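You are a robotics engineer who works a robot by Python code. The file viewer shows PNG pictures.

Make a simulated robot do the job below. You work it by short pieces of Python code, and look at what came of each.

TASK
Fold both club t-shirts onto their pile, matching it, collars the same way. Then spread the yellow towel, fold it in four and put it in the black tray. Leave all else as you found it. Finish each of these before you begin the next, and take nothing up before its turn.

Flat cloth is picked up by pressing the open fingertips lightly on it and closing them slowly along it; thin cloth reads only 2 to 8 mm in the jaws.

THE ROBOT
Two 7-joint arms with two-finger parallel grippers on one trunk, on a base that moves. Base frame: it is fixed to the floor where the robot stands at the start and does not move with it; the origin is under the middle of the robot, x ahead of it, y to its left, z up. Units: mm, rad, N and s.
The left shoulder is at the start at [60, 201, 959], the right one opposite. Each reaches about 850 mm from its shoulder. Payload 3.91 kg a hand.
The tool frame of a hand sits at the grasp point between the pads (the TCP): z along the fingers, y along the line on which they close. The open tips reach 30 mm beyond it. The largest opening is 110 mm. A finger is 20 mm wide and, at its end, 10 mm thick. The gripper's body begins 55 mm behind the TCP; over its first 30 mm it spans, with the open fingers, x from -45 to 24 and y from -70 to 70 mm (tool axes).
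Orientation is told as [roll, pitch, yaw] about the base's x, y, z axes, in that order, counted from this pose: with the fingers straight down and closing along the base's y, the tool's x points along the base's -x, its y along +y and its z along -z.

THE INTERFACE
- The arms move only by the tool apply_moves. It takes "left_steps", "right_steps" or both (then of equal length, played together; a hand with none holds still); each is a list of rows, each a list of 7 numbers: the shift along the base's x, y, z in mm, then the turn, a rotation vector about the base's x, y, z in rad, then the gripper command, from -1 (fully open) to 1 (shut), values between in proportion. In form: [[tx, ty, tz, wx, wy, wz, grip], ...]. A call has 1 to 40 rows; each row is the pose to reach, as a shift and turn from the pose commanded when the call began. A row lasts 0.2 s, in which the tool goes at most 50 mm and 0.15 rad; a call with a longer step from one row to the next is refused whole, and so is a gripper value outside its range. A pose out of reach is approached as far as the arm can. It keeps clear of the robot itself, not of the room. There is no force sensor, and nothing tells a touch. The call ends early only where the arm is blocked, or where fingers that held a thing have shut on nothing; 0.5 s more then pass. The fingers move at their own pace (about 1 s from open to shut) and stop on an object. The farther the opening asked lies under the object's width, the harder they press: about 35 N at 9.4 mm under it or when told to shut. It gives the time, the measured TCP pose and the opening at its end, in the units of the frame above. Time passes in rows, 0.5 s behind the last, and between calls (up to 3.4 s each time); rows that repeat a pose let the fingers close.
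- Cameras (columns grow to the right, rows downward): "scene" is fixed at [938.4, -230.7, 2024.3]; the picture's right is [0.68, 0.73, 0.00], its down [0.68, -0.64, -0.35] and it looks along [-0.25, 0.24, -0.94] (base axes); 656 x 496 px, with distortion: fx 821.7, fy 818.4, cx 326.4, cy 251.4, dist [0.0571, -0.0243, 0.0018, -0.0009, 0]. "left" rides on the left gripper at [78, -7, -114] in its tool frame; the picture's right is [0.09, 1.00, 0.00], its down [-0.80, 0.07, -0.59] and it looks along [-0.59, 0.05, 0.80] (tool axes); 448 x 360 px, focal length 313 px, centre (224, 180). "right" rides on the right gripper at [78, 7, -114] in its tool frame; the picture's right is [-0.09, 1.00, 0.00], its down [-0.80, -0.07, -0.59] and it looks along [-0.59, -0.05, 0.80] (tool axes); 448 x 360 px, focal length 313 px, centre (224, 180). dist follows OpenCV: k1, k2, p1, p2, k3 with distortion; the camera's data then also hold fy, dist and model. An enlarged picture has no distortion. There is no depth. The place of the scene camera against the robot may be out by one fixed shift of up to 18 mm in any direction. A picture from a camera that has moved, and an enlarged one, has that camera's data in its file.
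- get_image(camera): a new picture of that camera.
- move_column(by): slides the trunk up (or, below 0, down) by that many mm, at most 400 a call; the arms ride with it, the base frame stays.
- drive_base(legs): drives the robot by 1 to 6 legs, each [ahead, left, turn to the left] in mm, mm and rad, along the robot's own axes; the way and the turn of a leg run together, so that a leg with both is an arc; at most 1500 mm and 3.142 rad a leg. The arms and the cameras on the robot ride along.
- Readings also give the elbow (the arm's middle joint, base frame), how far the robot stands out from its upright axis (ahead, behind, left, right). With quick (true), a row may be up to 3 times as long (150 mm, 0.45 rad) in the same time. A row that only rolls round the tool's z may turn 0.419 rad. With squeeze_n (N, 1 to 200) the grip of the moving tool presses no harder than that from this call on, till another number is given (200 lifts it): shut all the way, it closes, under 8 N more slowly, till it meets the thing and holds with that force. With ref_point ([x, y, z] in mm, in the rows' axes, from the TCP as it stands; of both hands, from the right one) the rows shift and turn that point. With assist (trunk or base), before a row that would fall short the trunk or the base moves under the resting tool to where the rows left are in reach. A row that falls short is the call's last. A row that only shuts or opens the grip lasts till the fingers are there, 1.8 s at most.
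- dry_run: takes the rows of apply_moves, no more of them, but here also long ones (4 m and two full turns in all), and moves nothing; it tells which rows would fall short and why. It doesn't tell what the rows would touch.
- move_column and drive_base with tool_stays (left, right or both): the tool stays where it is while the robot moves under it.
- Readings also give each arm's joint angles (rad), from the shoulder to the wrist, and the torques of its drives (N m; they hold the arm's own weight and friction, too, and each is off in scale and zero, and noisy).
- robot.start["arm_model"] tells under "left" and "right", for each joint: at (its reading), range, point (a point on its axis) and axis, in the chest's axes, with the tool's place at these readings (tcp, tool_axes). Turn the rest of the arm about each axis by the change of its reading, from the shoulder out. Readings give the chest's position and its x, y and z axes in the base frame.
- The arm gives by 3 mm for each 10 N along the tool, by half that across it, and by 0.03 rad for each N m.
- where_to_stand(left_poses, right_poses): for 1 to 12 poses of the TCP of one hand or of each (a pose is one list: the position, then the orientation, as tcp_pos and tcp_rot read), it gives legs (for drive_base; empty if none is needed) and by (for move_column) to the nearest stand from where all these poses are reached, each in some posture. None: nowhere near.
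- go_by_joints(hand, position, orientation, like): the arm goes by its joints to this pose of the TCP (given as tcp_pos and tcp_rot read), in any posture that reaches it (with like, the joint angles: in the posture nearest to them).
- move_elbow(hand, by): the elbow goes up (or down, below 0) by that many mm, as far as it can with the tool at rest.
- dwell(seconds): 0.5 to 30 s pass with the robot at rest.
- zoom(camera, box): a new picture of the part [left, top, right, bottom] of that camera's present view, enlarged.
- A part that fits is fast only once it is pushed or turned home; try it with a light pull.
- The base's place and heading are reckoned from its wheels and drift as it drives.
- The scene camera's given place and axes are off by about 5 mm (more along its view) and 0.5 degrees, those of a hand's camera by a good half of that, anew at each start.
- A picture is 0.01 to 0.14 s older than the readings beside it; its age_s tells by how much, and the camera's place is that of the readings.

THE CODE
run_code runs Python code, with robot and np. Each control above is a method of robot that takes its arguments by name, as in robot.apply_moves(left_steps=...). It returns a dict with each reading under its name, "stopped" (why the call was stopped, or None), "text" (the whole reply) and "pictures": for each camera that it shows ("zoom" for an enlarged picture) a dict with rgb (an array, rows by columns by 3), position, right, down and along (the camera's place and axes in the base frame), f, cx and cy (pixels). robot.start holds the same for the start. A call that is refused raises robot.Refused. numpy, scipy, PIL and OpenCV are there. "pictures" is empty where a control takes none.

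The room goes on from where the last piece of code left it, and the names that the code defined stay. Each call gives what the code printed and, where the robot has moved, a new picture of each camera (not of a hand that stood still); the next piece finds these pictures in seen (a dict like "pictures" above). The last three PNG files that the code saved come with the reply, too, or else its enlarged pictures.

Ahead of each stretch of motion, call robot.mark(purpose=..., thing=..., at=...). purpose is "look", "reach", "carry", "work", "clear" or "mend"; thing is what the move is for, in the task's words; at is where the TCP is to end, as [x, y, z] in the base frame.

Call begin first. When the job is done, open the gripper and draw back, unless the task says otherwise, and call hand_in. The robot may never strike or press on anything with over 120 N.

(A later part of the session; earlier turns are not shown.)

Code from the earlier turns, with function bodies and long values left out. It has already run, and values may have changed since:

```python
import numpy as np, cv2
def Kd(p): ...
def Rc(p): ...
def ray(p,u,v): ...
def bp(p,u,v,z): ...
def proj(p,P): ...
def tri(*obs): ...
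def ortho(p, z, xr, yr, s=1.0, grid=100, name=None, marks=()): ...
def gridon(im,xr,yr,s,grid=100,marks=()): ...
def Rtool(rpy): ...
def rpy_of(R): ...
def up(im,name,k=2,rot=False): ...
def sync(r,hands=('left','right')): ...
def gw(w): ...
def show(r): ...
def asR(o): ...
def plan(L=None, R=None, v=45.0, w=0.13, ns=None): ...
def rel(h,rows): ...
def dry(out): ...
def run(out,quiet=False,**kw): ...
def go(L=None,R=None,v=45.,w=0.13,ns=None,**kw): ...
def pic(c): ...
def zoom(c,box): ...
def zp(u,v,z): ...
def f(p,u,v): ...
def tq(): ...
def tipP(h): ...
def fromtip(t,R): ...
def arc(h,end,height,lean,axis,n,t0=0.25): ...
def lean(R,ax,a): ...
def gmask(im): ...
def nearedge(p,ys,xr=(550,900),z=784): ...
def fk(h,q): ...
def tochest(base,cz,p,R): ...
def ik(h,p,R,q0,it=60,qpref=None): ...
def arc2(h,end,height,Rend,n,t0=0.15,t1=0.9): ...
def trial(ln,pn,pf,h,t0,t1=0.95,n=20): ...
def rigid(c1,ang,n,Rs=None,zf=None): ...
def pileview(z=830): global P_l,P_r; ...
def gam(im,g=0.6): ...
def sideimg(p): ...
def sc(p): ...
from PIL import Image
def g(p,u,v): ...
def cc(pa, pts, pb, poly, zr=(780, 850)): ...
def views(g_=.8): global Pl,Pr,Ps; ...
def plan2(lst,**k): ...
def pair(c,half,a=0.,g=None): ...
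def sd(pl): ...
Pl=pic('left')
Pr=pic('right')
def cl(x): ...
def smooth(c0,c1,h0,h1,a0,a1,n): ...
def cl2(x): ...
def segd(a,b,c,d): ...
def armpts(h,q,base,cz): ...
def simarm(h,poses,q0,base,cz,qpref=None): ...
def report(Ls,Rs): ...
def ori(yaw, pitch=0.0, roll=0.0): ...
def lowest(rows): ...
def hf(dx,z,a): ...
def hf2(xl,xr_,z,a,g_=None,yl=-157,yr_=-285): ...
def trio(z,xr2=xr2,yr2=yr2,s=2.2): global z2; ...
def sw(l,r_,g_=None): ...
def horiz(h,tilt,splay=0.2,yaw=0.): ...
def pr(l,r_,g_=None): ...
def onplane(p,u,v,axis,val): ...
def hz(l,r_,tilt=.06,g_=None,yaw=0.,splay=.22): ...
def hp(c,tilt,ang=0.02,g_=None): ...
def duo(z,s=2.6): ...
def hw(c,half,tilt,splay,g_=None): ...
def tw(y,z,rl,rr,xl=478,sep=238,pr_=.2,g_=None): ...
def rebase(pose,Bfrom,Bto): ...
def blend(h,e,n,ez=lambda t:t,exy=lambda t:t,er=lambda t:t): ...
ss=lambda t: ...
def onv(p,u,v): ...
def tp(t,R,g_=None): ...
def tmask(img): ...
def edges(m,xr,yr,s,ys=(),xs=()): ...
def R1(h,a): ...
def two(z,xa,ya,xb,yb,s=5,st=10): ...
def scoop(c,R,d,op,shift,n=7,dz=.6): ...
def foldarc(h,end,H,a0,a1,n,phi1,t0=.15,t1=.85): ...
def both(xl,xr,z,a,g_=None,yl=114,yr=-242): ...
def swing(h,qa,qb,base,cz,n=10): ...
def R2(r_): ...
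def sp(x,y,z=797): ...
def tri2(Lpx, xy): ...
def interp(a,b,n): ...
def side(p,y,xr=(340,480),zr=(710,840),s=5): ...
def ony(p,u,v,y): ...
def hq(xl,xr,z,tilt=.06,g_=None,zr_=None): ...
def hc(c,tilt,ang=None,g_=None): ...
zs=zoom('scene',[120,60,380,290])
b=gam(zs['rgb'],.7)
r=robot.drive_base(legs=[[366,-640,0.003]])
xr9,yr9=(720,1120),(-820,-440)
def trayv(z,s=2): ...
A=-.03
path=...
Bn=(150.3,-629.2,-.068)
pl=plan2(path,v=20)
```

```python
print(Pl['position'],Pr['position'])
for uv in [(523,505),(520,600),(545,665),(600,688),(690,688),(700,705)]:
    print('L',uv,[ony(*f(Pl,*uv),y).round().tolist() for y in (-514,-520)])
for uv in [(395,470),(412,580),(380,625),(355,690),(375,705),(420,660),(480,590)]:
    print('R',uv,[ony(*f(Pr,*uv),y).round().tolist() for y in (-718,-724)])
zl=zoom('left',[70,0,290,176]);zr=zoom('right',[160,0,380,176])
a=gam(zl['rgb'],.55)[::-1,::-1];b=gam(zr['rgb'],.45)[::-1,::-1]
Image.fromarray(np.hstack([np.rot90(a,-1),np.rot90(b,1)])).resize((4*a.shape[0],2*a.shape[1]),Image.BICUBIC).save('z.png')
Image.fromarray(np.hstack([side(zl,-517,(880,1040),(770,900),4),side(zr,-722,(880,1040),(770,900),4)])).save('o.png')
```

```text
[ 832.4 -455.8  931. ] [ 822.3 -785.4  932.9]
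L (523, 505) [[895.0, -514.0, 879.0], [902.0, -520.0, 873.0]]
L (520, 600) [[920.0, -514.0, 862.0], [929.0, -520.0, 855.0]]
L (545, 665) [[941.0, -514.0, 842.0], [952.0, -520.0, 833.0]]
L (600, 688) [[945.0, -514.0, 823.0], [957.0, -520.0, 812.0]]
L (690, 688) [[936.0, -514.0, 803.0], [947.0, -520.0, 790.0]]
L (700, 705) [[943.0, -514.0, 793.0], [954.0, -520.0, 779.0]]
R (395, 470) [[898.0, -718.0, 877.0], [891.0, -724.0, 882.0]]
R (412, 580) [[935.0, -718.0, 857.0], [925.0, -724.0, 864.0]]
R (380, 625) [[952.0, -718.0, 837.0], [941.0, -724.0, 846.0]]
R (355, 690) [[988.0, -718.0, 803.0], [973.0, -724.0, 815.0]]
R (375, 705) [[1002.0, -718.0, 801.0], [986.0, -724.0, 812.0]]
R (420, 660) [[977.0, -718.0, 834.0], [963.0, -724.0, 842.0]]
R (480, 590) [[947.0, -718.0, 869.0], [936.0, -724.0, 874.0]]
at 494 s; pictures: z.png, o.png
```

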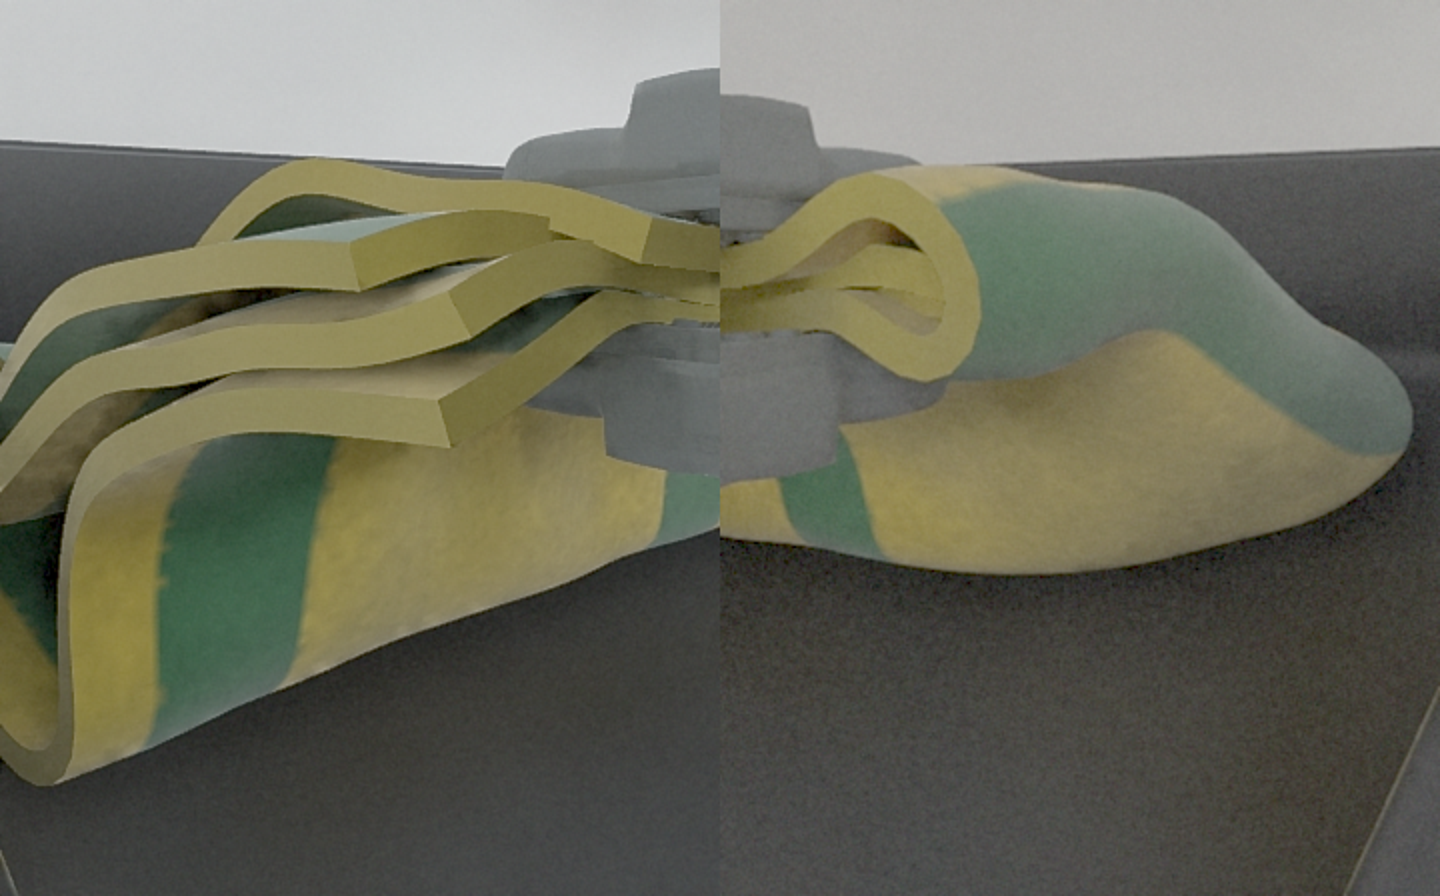

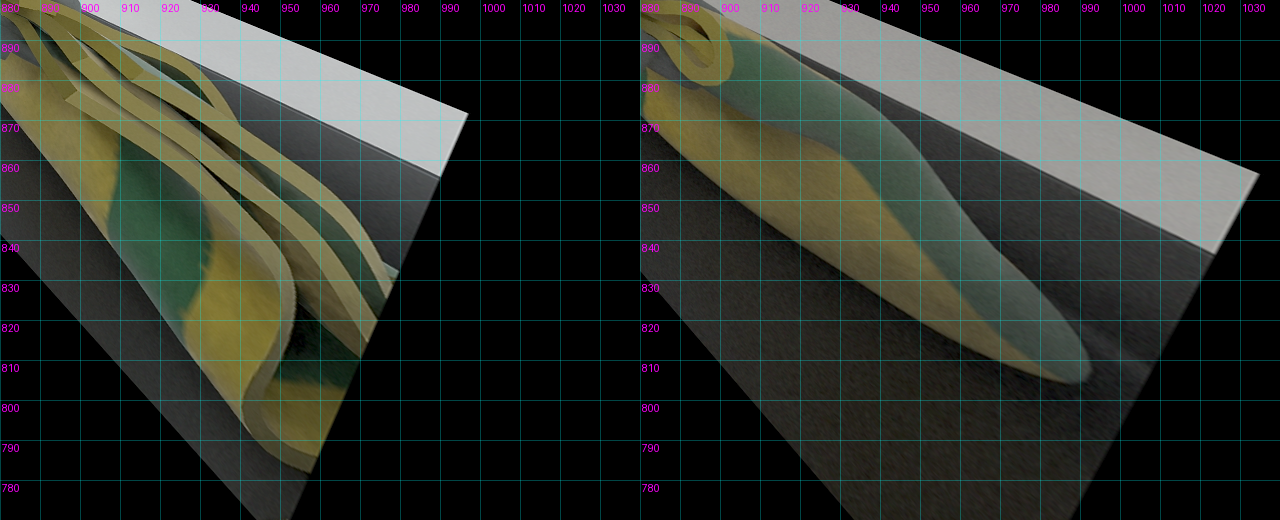

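```python
path=[hc((912,-624,854),.6,A),hc((898,-624,847),.66,A),hc((888,-624,842),.7,A)]
pl=plan2(path,v=12)
if sd(pl): run(pl)
views()
zl=zoom('left',[70,0,290,176]);zr=zoom('right',[160,0,380,176])
a=gam(zl['rgb'],.55)[::-1,::-1];b=gam(zr['rgb'],.45)[::-1,::-1]
Image.fromarray(np.hstack([np.rot90(a,-1),np.rot90(b,1)])).resize((4*a.shape[0],2*a.shape[1]),Image.BICUBIC).save('z.png')
```

```text
5 rows OK
t 495.3 stopped: None
left [867.6, -557.0, 861.8] [0.871, 0.0, -1.826] w 9.6 q [-0.061, 1.201, -0.077, 1.332, 0.26, -0.248, -2.135] elb [539.0, -430.0, 1240.0]
right [862.8, -688.7, 862.2] [-0.873, 0.005, 1.759] w 9.6 q [-0.204, 1.312, -0.012, 1.206, 0.749, -0.269, -2.588] elb [519.0, -824.0, 1222.0]
base [150.3, -629.2, -0.068] chest [154.1, -629.8, 1118.1]
at 496 s; pictures: scene, right, left, l.png, r.png, z.png
```

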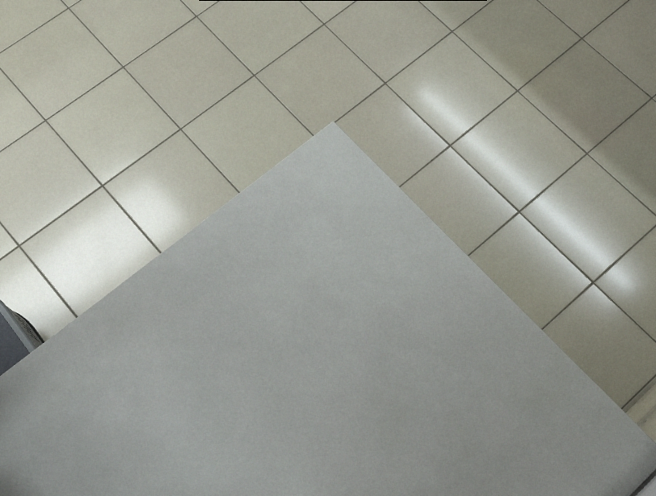

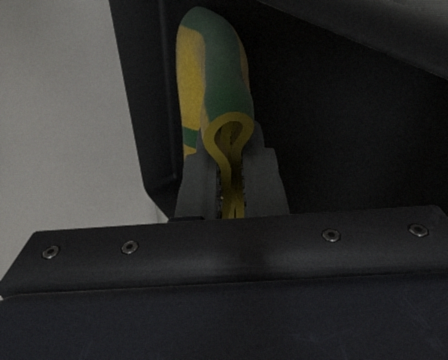

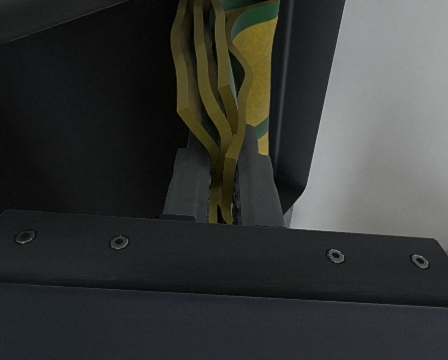

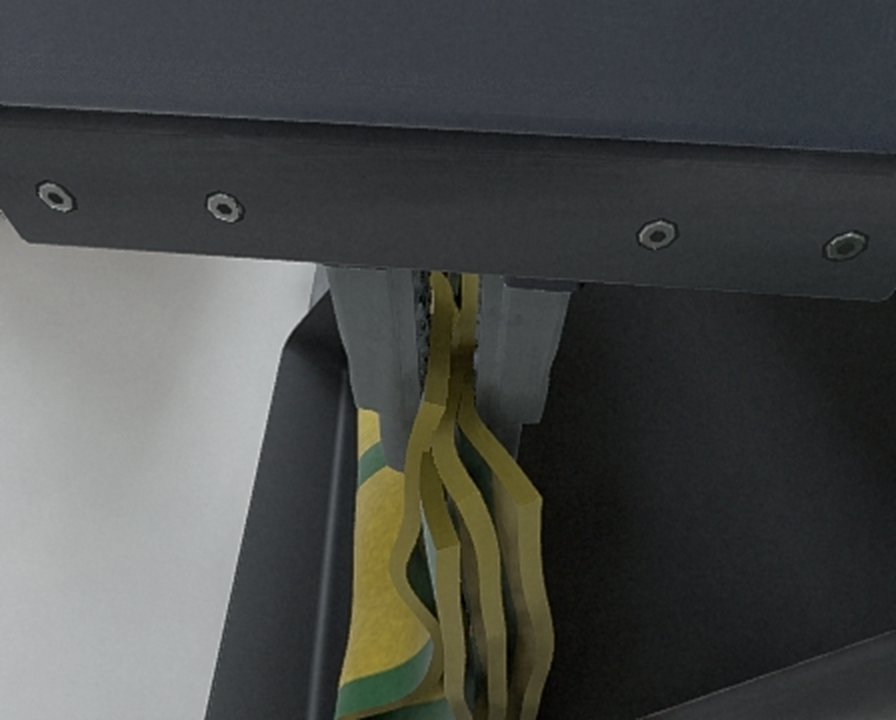

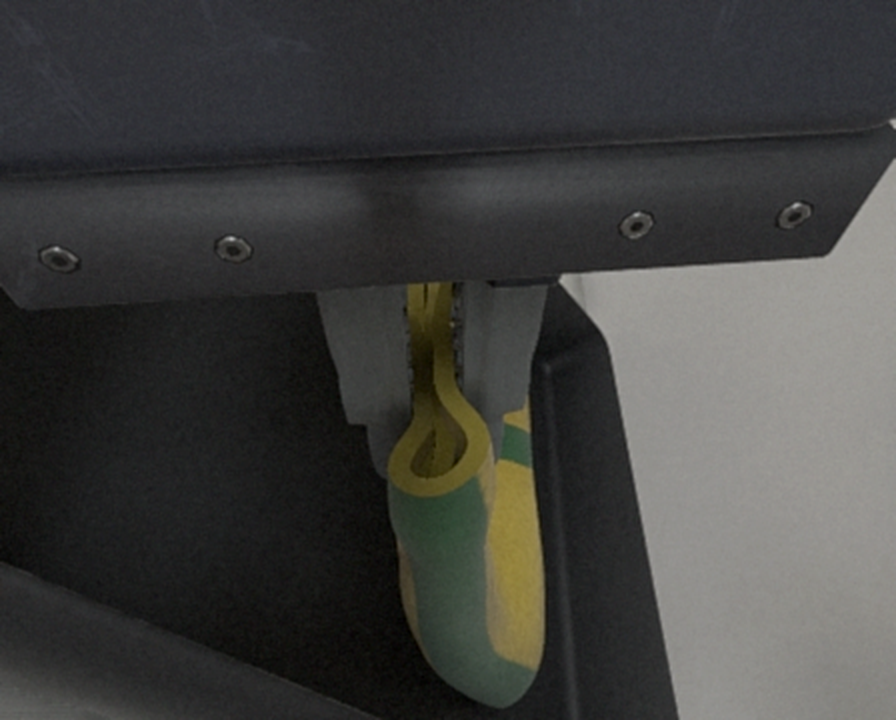

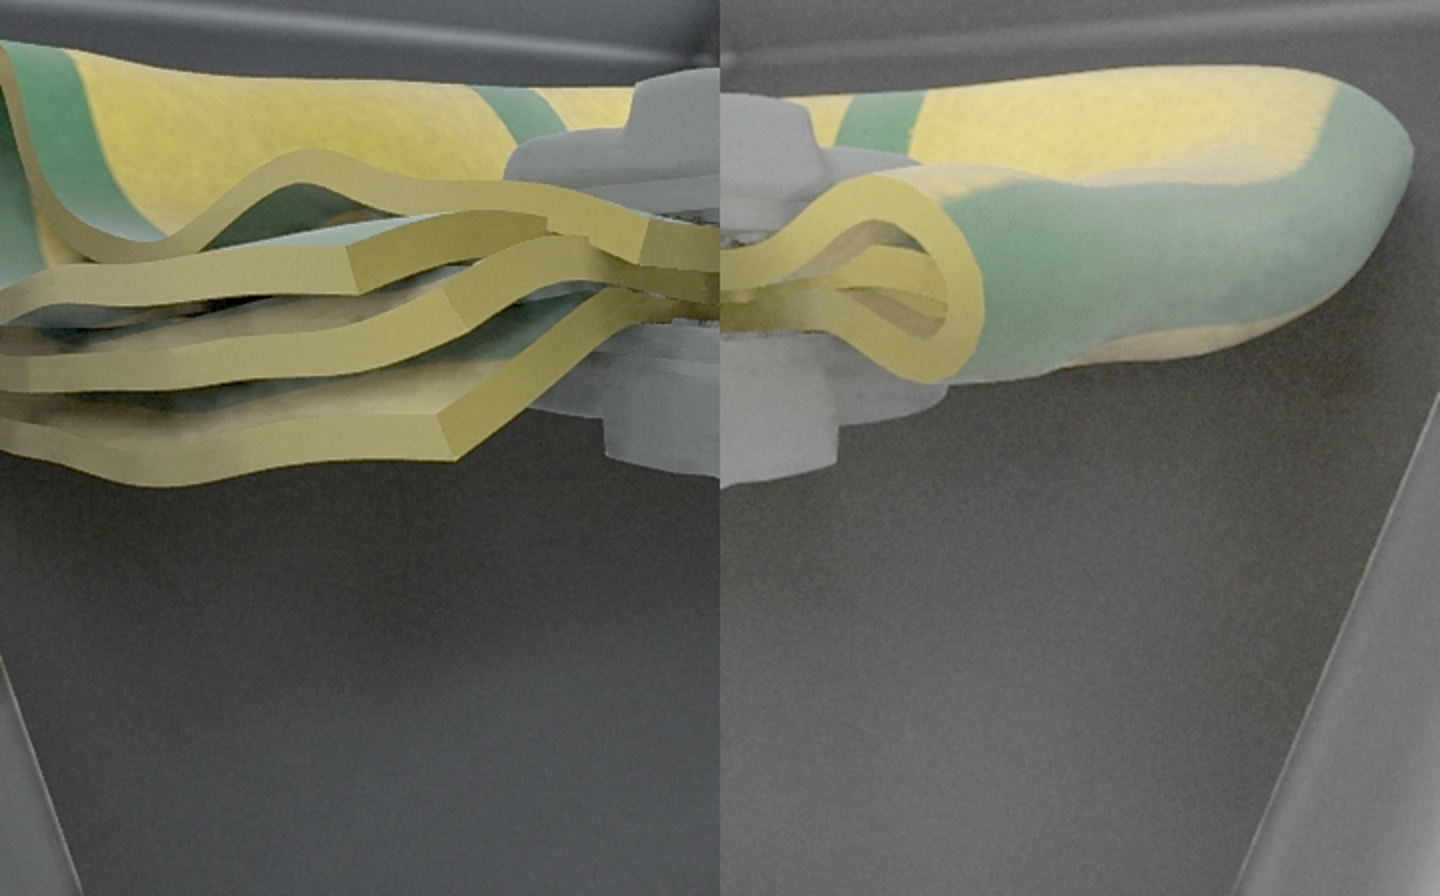

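```python
robot.mark(purpose="clear",thing="yellow towel in the black tray",at=[760,-545,990])
path=[hc((887,-624,842),.7,A,gw(24)),hc((885,-624,842),.7,A,gw(42)),hc((872,-624,843),.7,A,gw(42)),hc((854,-624,846),.7,A,gw(42)),hc((836,-624,852),.7,A,gw(42)),hc((822,-624,880),.68,A,gw(42))]
path+=[hz((803,-548,945),(798,-700,945),.62,gw(60),yaw=.005),hz((790,-530,985),(784,-718,985),.62,gw(70),yaw=.005)]
pl=plan2(path,v=16)
if sd(pl): run(pl)
views();xr9,yr9=(750,1090),(-790,-450);trayv(800,2.2)
```

```text
17 rows OK
t 499.7 stopped: None
left [766.7, -523.8, 1002.8] [0.951, 0.0, -1.826] w 70.5 q [-0.11, 0.691, -0.061, 1.888, 0.23, -0.37, -2.112] elb [442.0, -380.0, 1371.0]
right [759.1, -722.9, 1002.5] [-0.951, 0.002, 1.752] w 69.4 q [-0.178, 0.803, 0.108, 1.805, 0.63, -0.45, -2.484] elb [433.0, -891.0, 1353.0]
base [150.3, -629.3, -0.068] chest [153.6, -629.9, 1117.8]
at 500 s; pictures: scene, right, left, l.png, r.png, o.png
```

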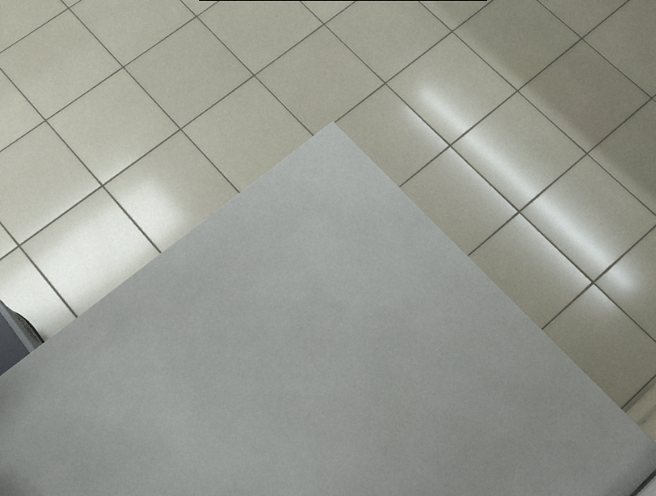

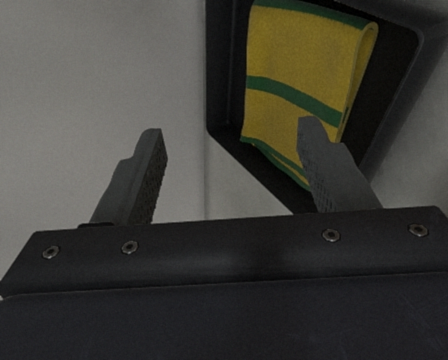

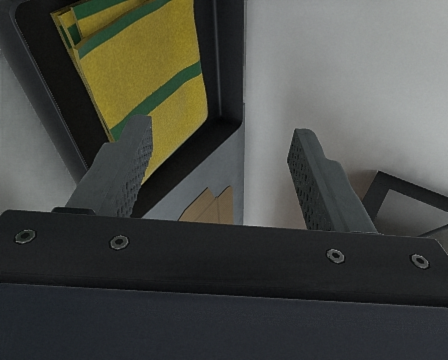

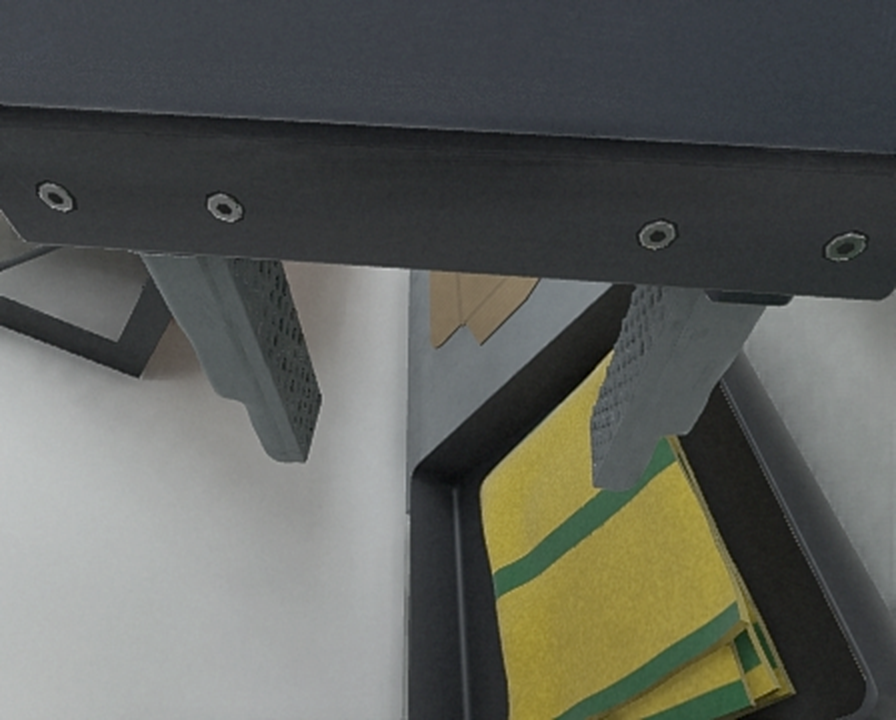

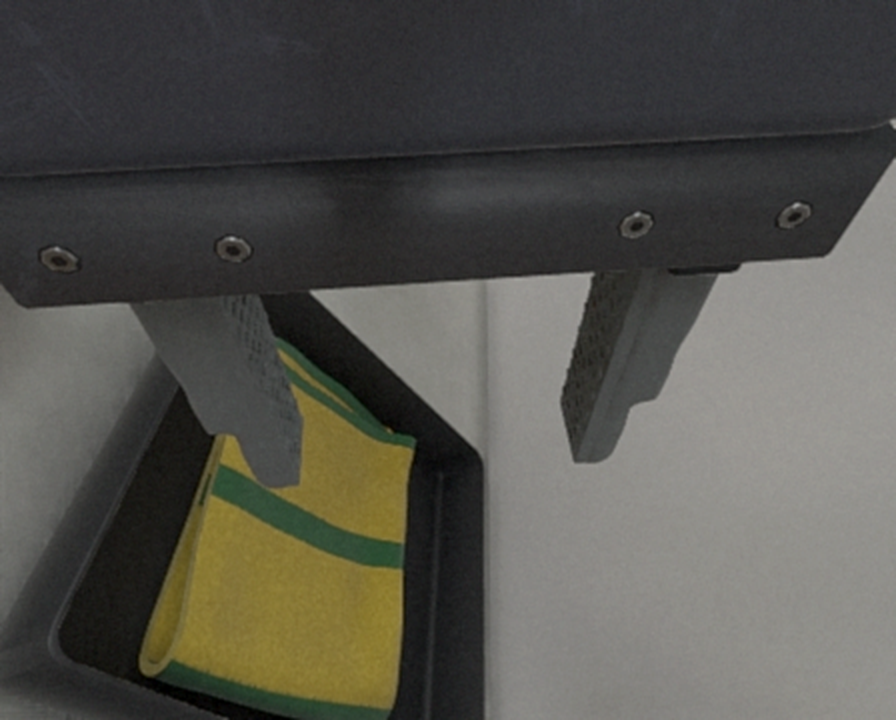

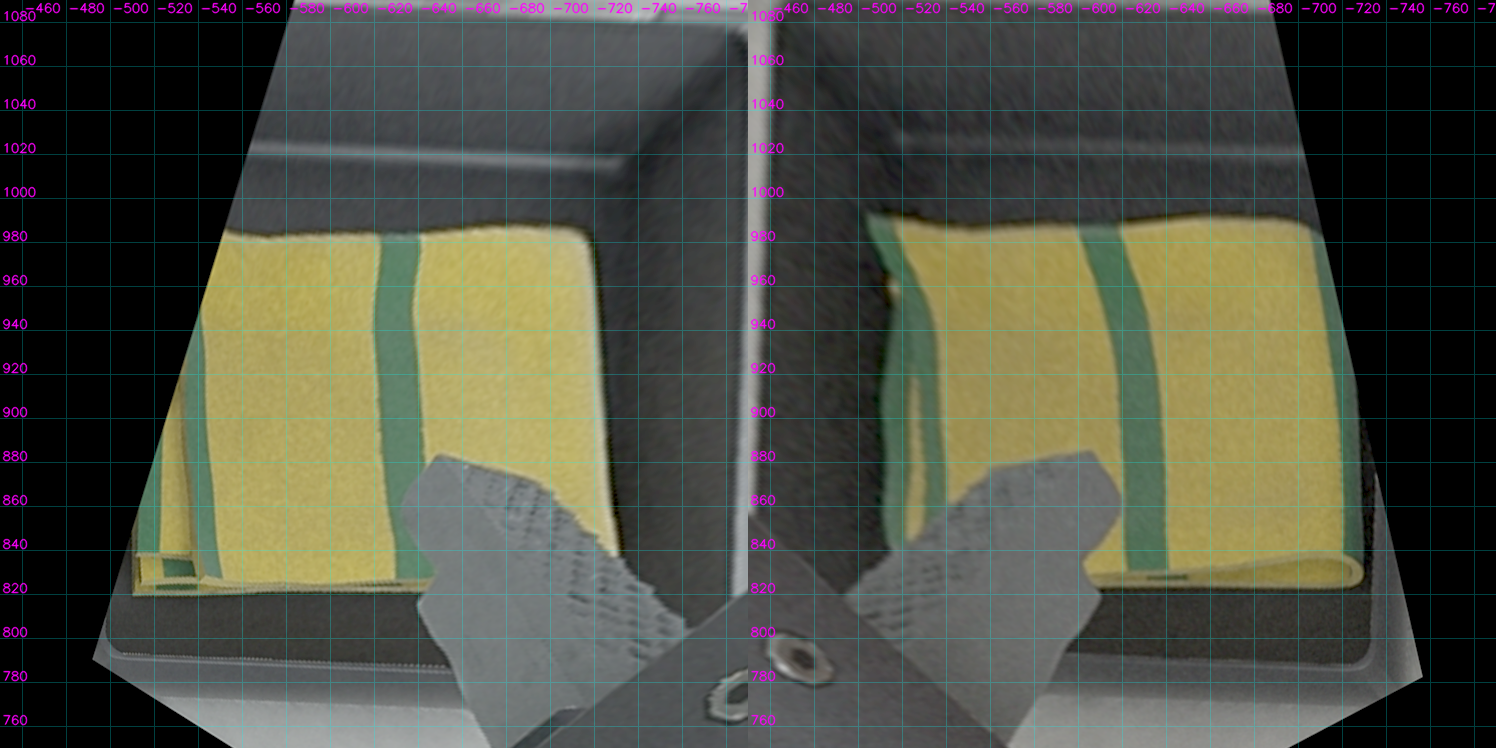

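```python
zl=zoom('left',[30,0,230,160]);zr=zoom('right',[215,0,415,200])
a=gam(zl['rgb'],.6)[::-1,::-1];b=gam(zr['rgb'],.5)[::-1,::-1]
Image.fromarray(np.hstack([np.rot90(a,-1),np.rot90(b,1)])).resize((4*a.shape[0],2*a.shape[1]),Image.BICUBIC).save('z.png')
for nm,uv,z in [('bottom',(795,694),786),('second',(779,692),791),('third',(753,700),797),('top',(746,626),805)]:
    print(nm,bp(*f(Pl,*uv),z).round())
print(tri(f(Pl,493,572),f(Pr,401,569)),tri(f(Pl,496,598),f(Pr,403,543)))
```

```text
bottom [ 827. -515.  786.]
second [ 830. -516.  791.]
third [ 839. -515.  797.]
top [ 825. -538.  805.]
(array([ 965.71524815, -630.42933164,  815.75291389]), [0.05809969499121027, 0.05809969499162409]) (array([ 965.30027943, -612.63255781,  816.24326187]), [0.14608237837375215, 0.14608237837385962])
at 500 s; pictures: z.png
```

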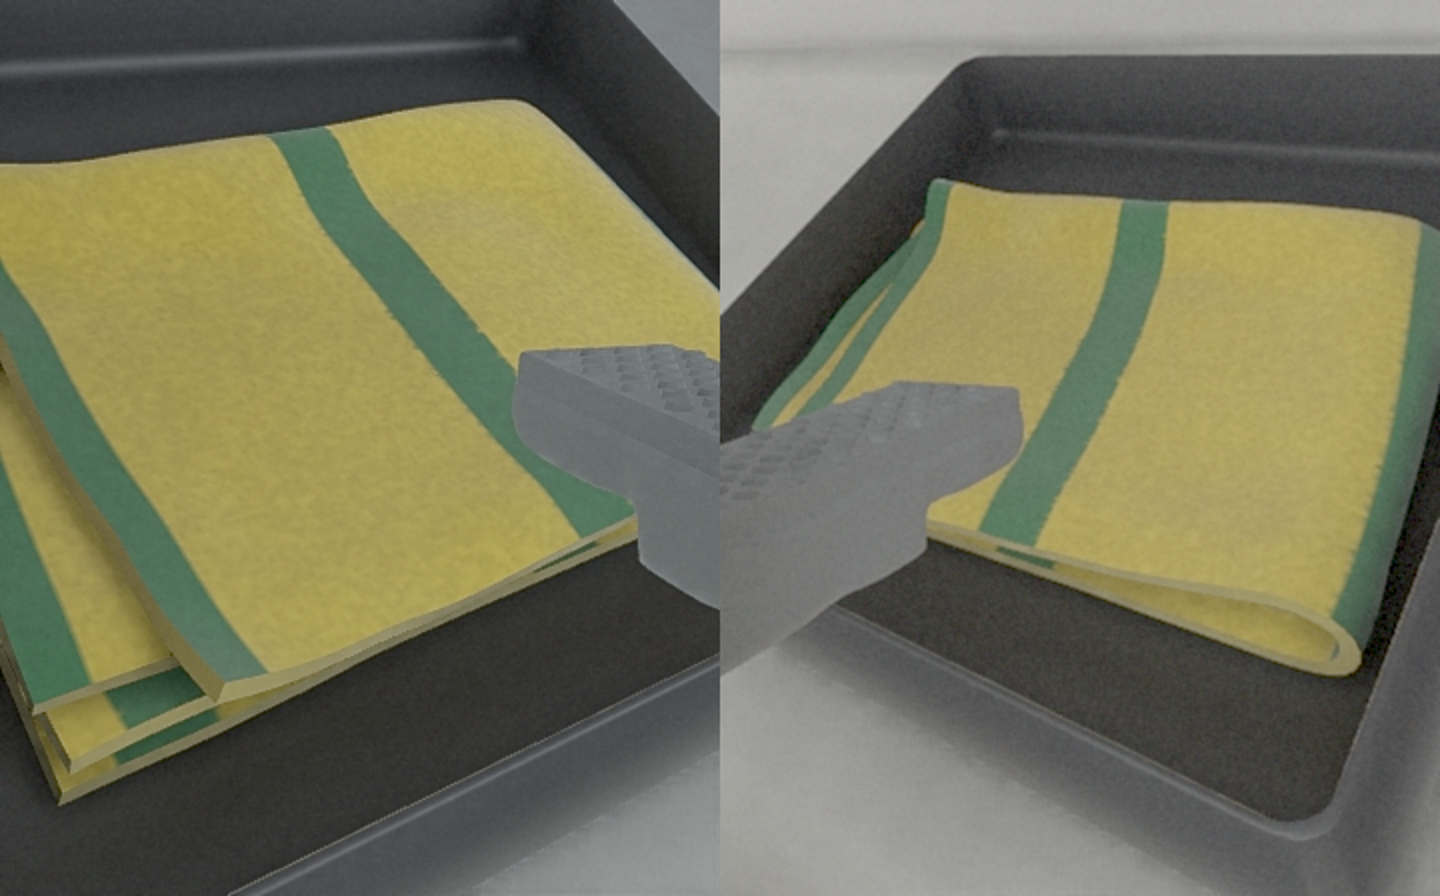

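```python
robot.mark(purpose="clear",thing="table with the pile and the tray",at=[390,-500,1003])
r=robot.drive_base(legs=[[-385,0,0]]);sync(r);show(r)
views();duo(872)
```

```text
t 502.5 stopped: None
left [382.2, -502.1, 1002.7] [0.953, 0.002, -1.831] w 70.5 q [-0.108, 0.693, -0.059, 1.89, 0.229, -0.374, -2.11] elb [59.0, -357.0, 1371.0]
right [373.5, -700.9, 1002.9] [-0.951, 0.002, 1.747] w 69.4 q [-0.178, 0.801, 0.108, 1.806, 0.63, -0.452, -2.484] elb [48.0, -867.0, 1354.0]
base [-238.7, -602.1, -0.069] chest [-231.3, -605.2, 1117.8]
at 502 s; pictures: scene, right, left, l.png, r.png, o.png
```

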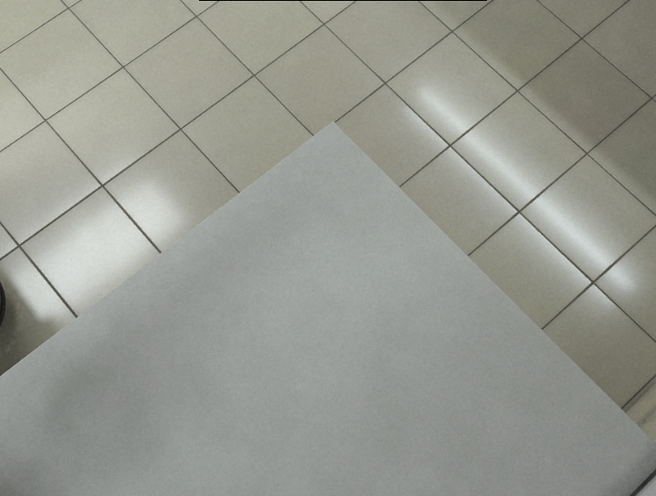

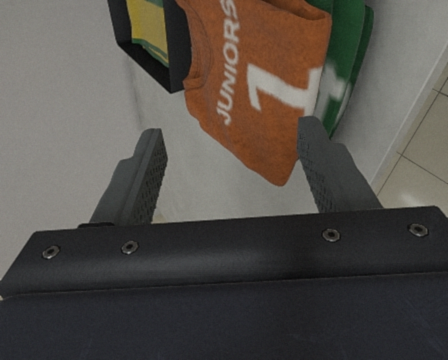

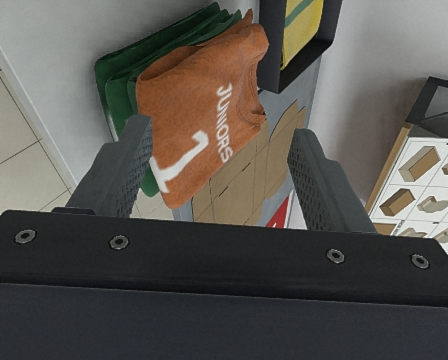

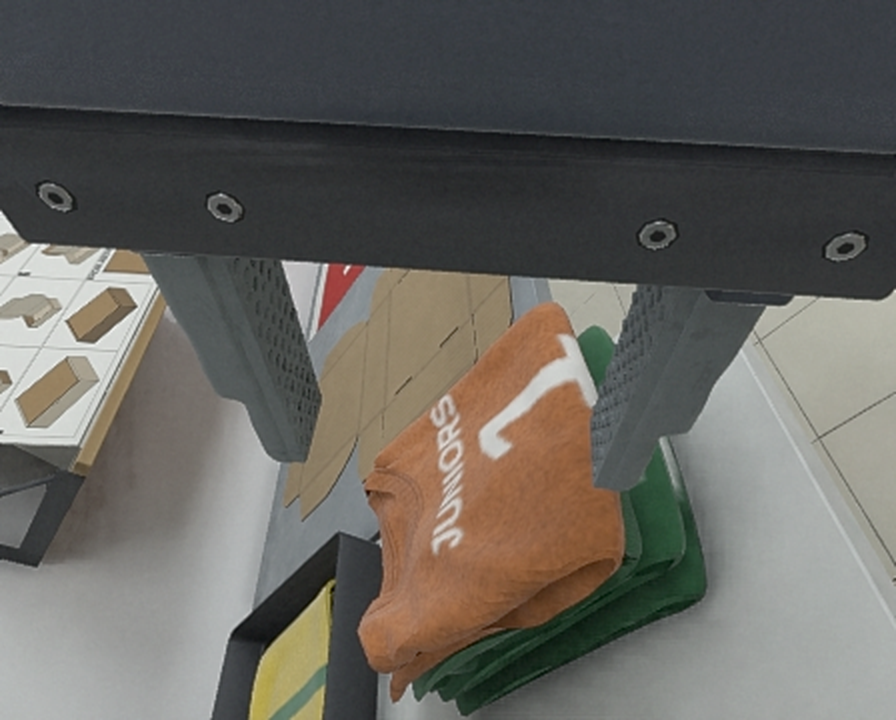

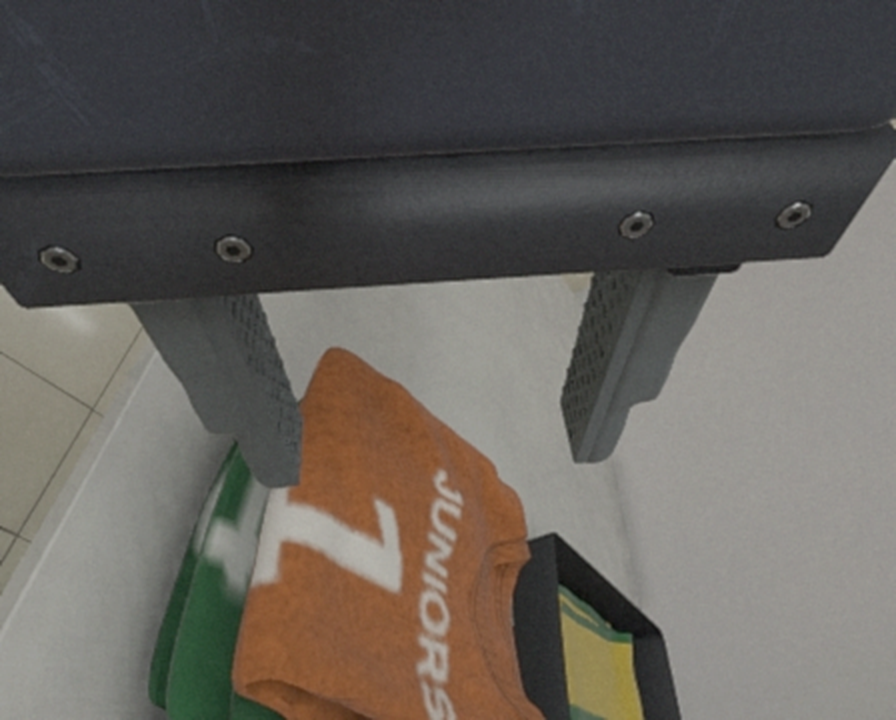

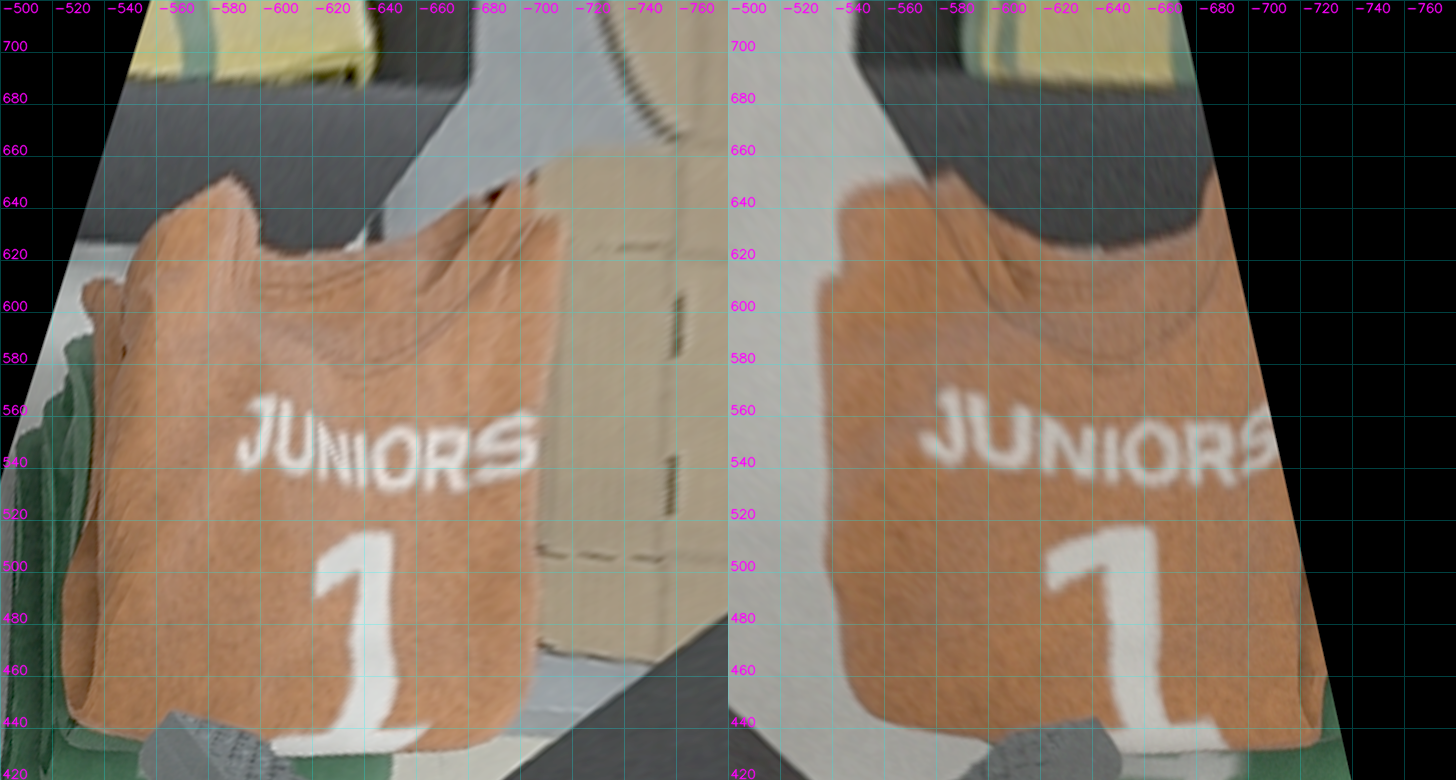

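Request:
hand_in()

```text
Handed in.
```

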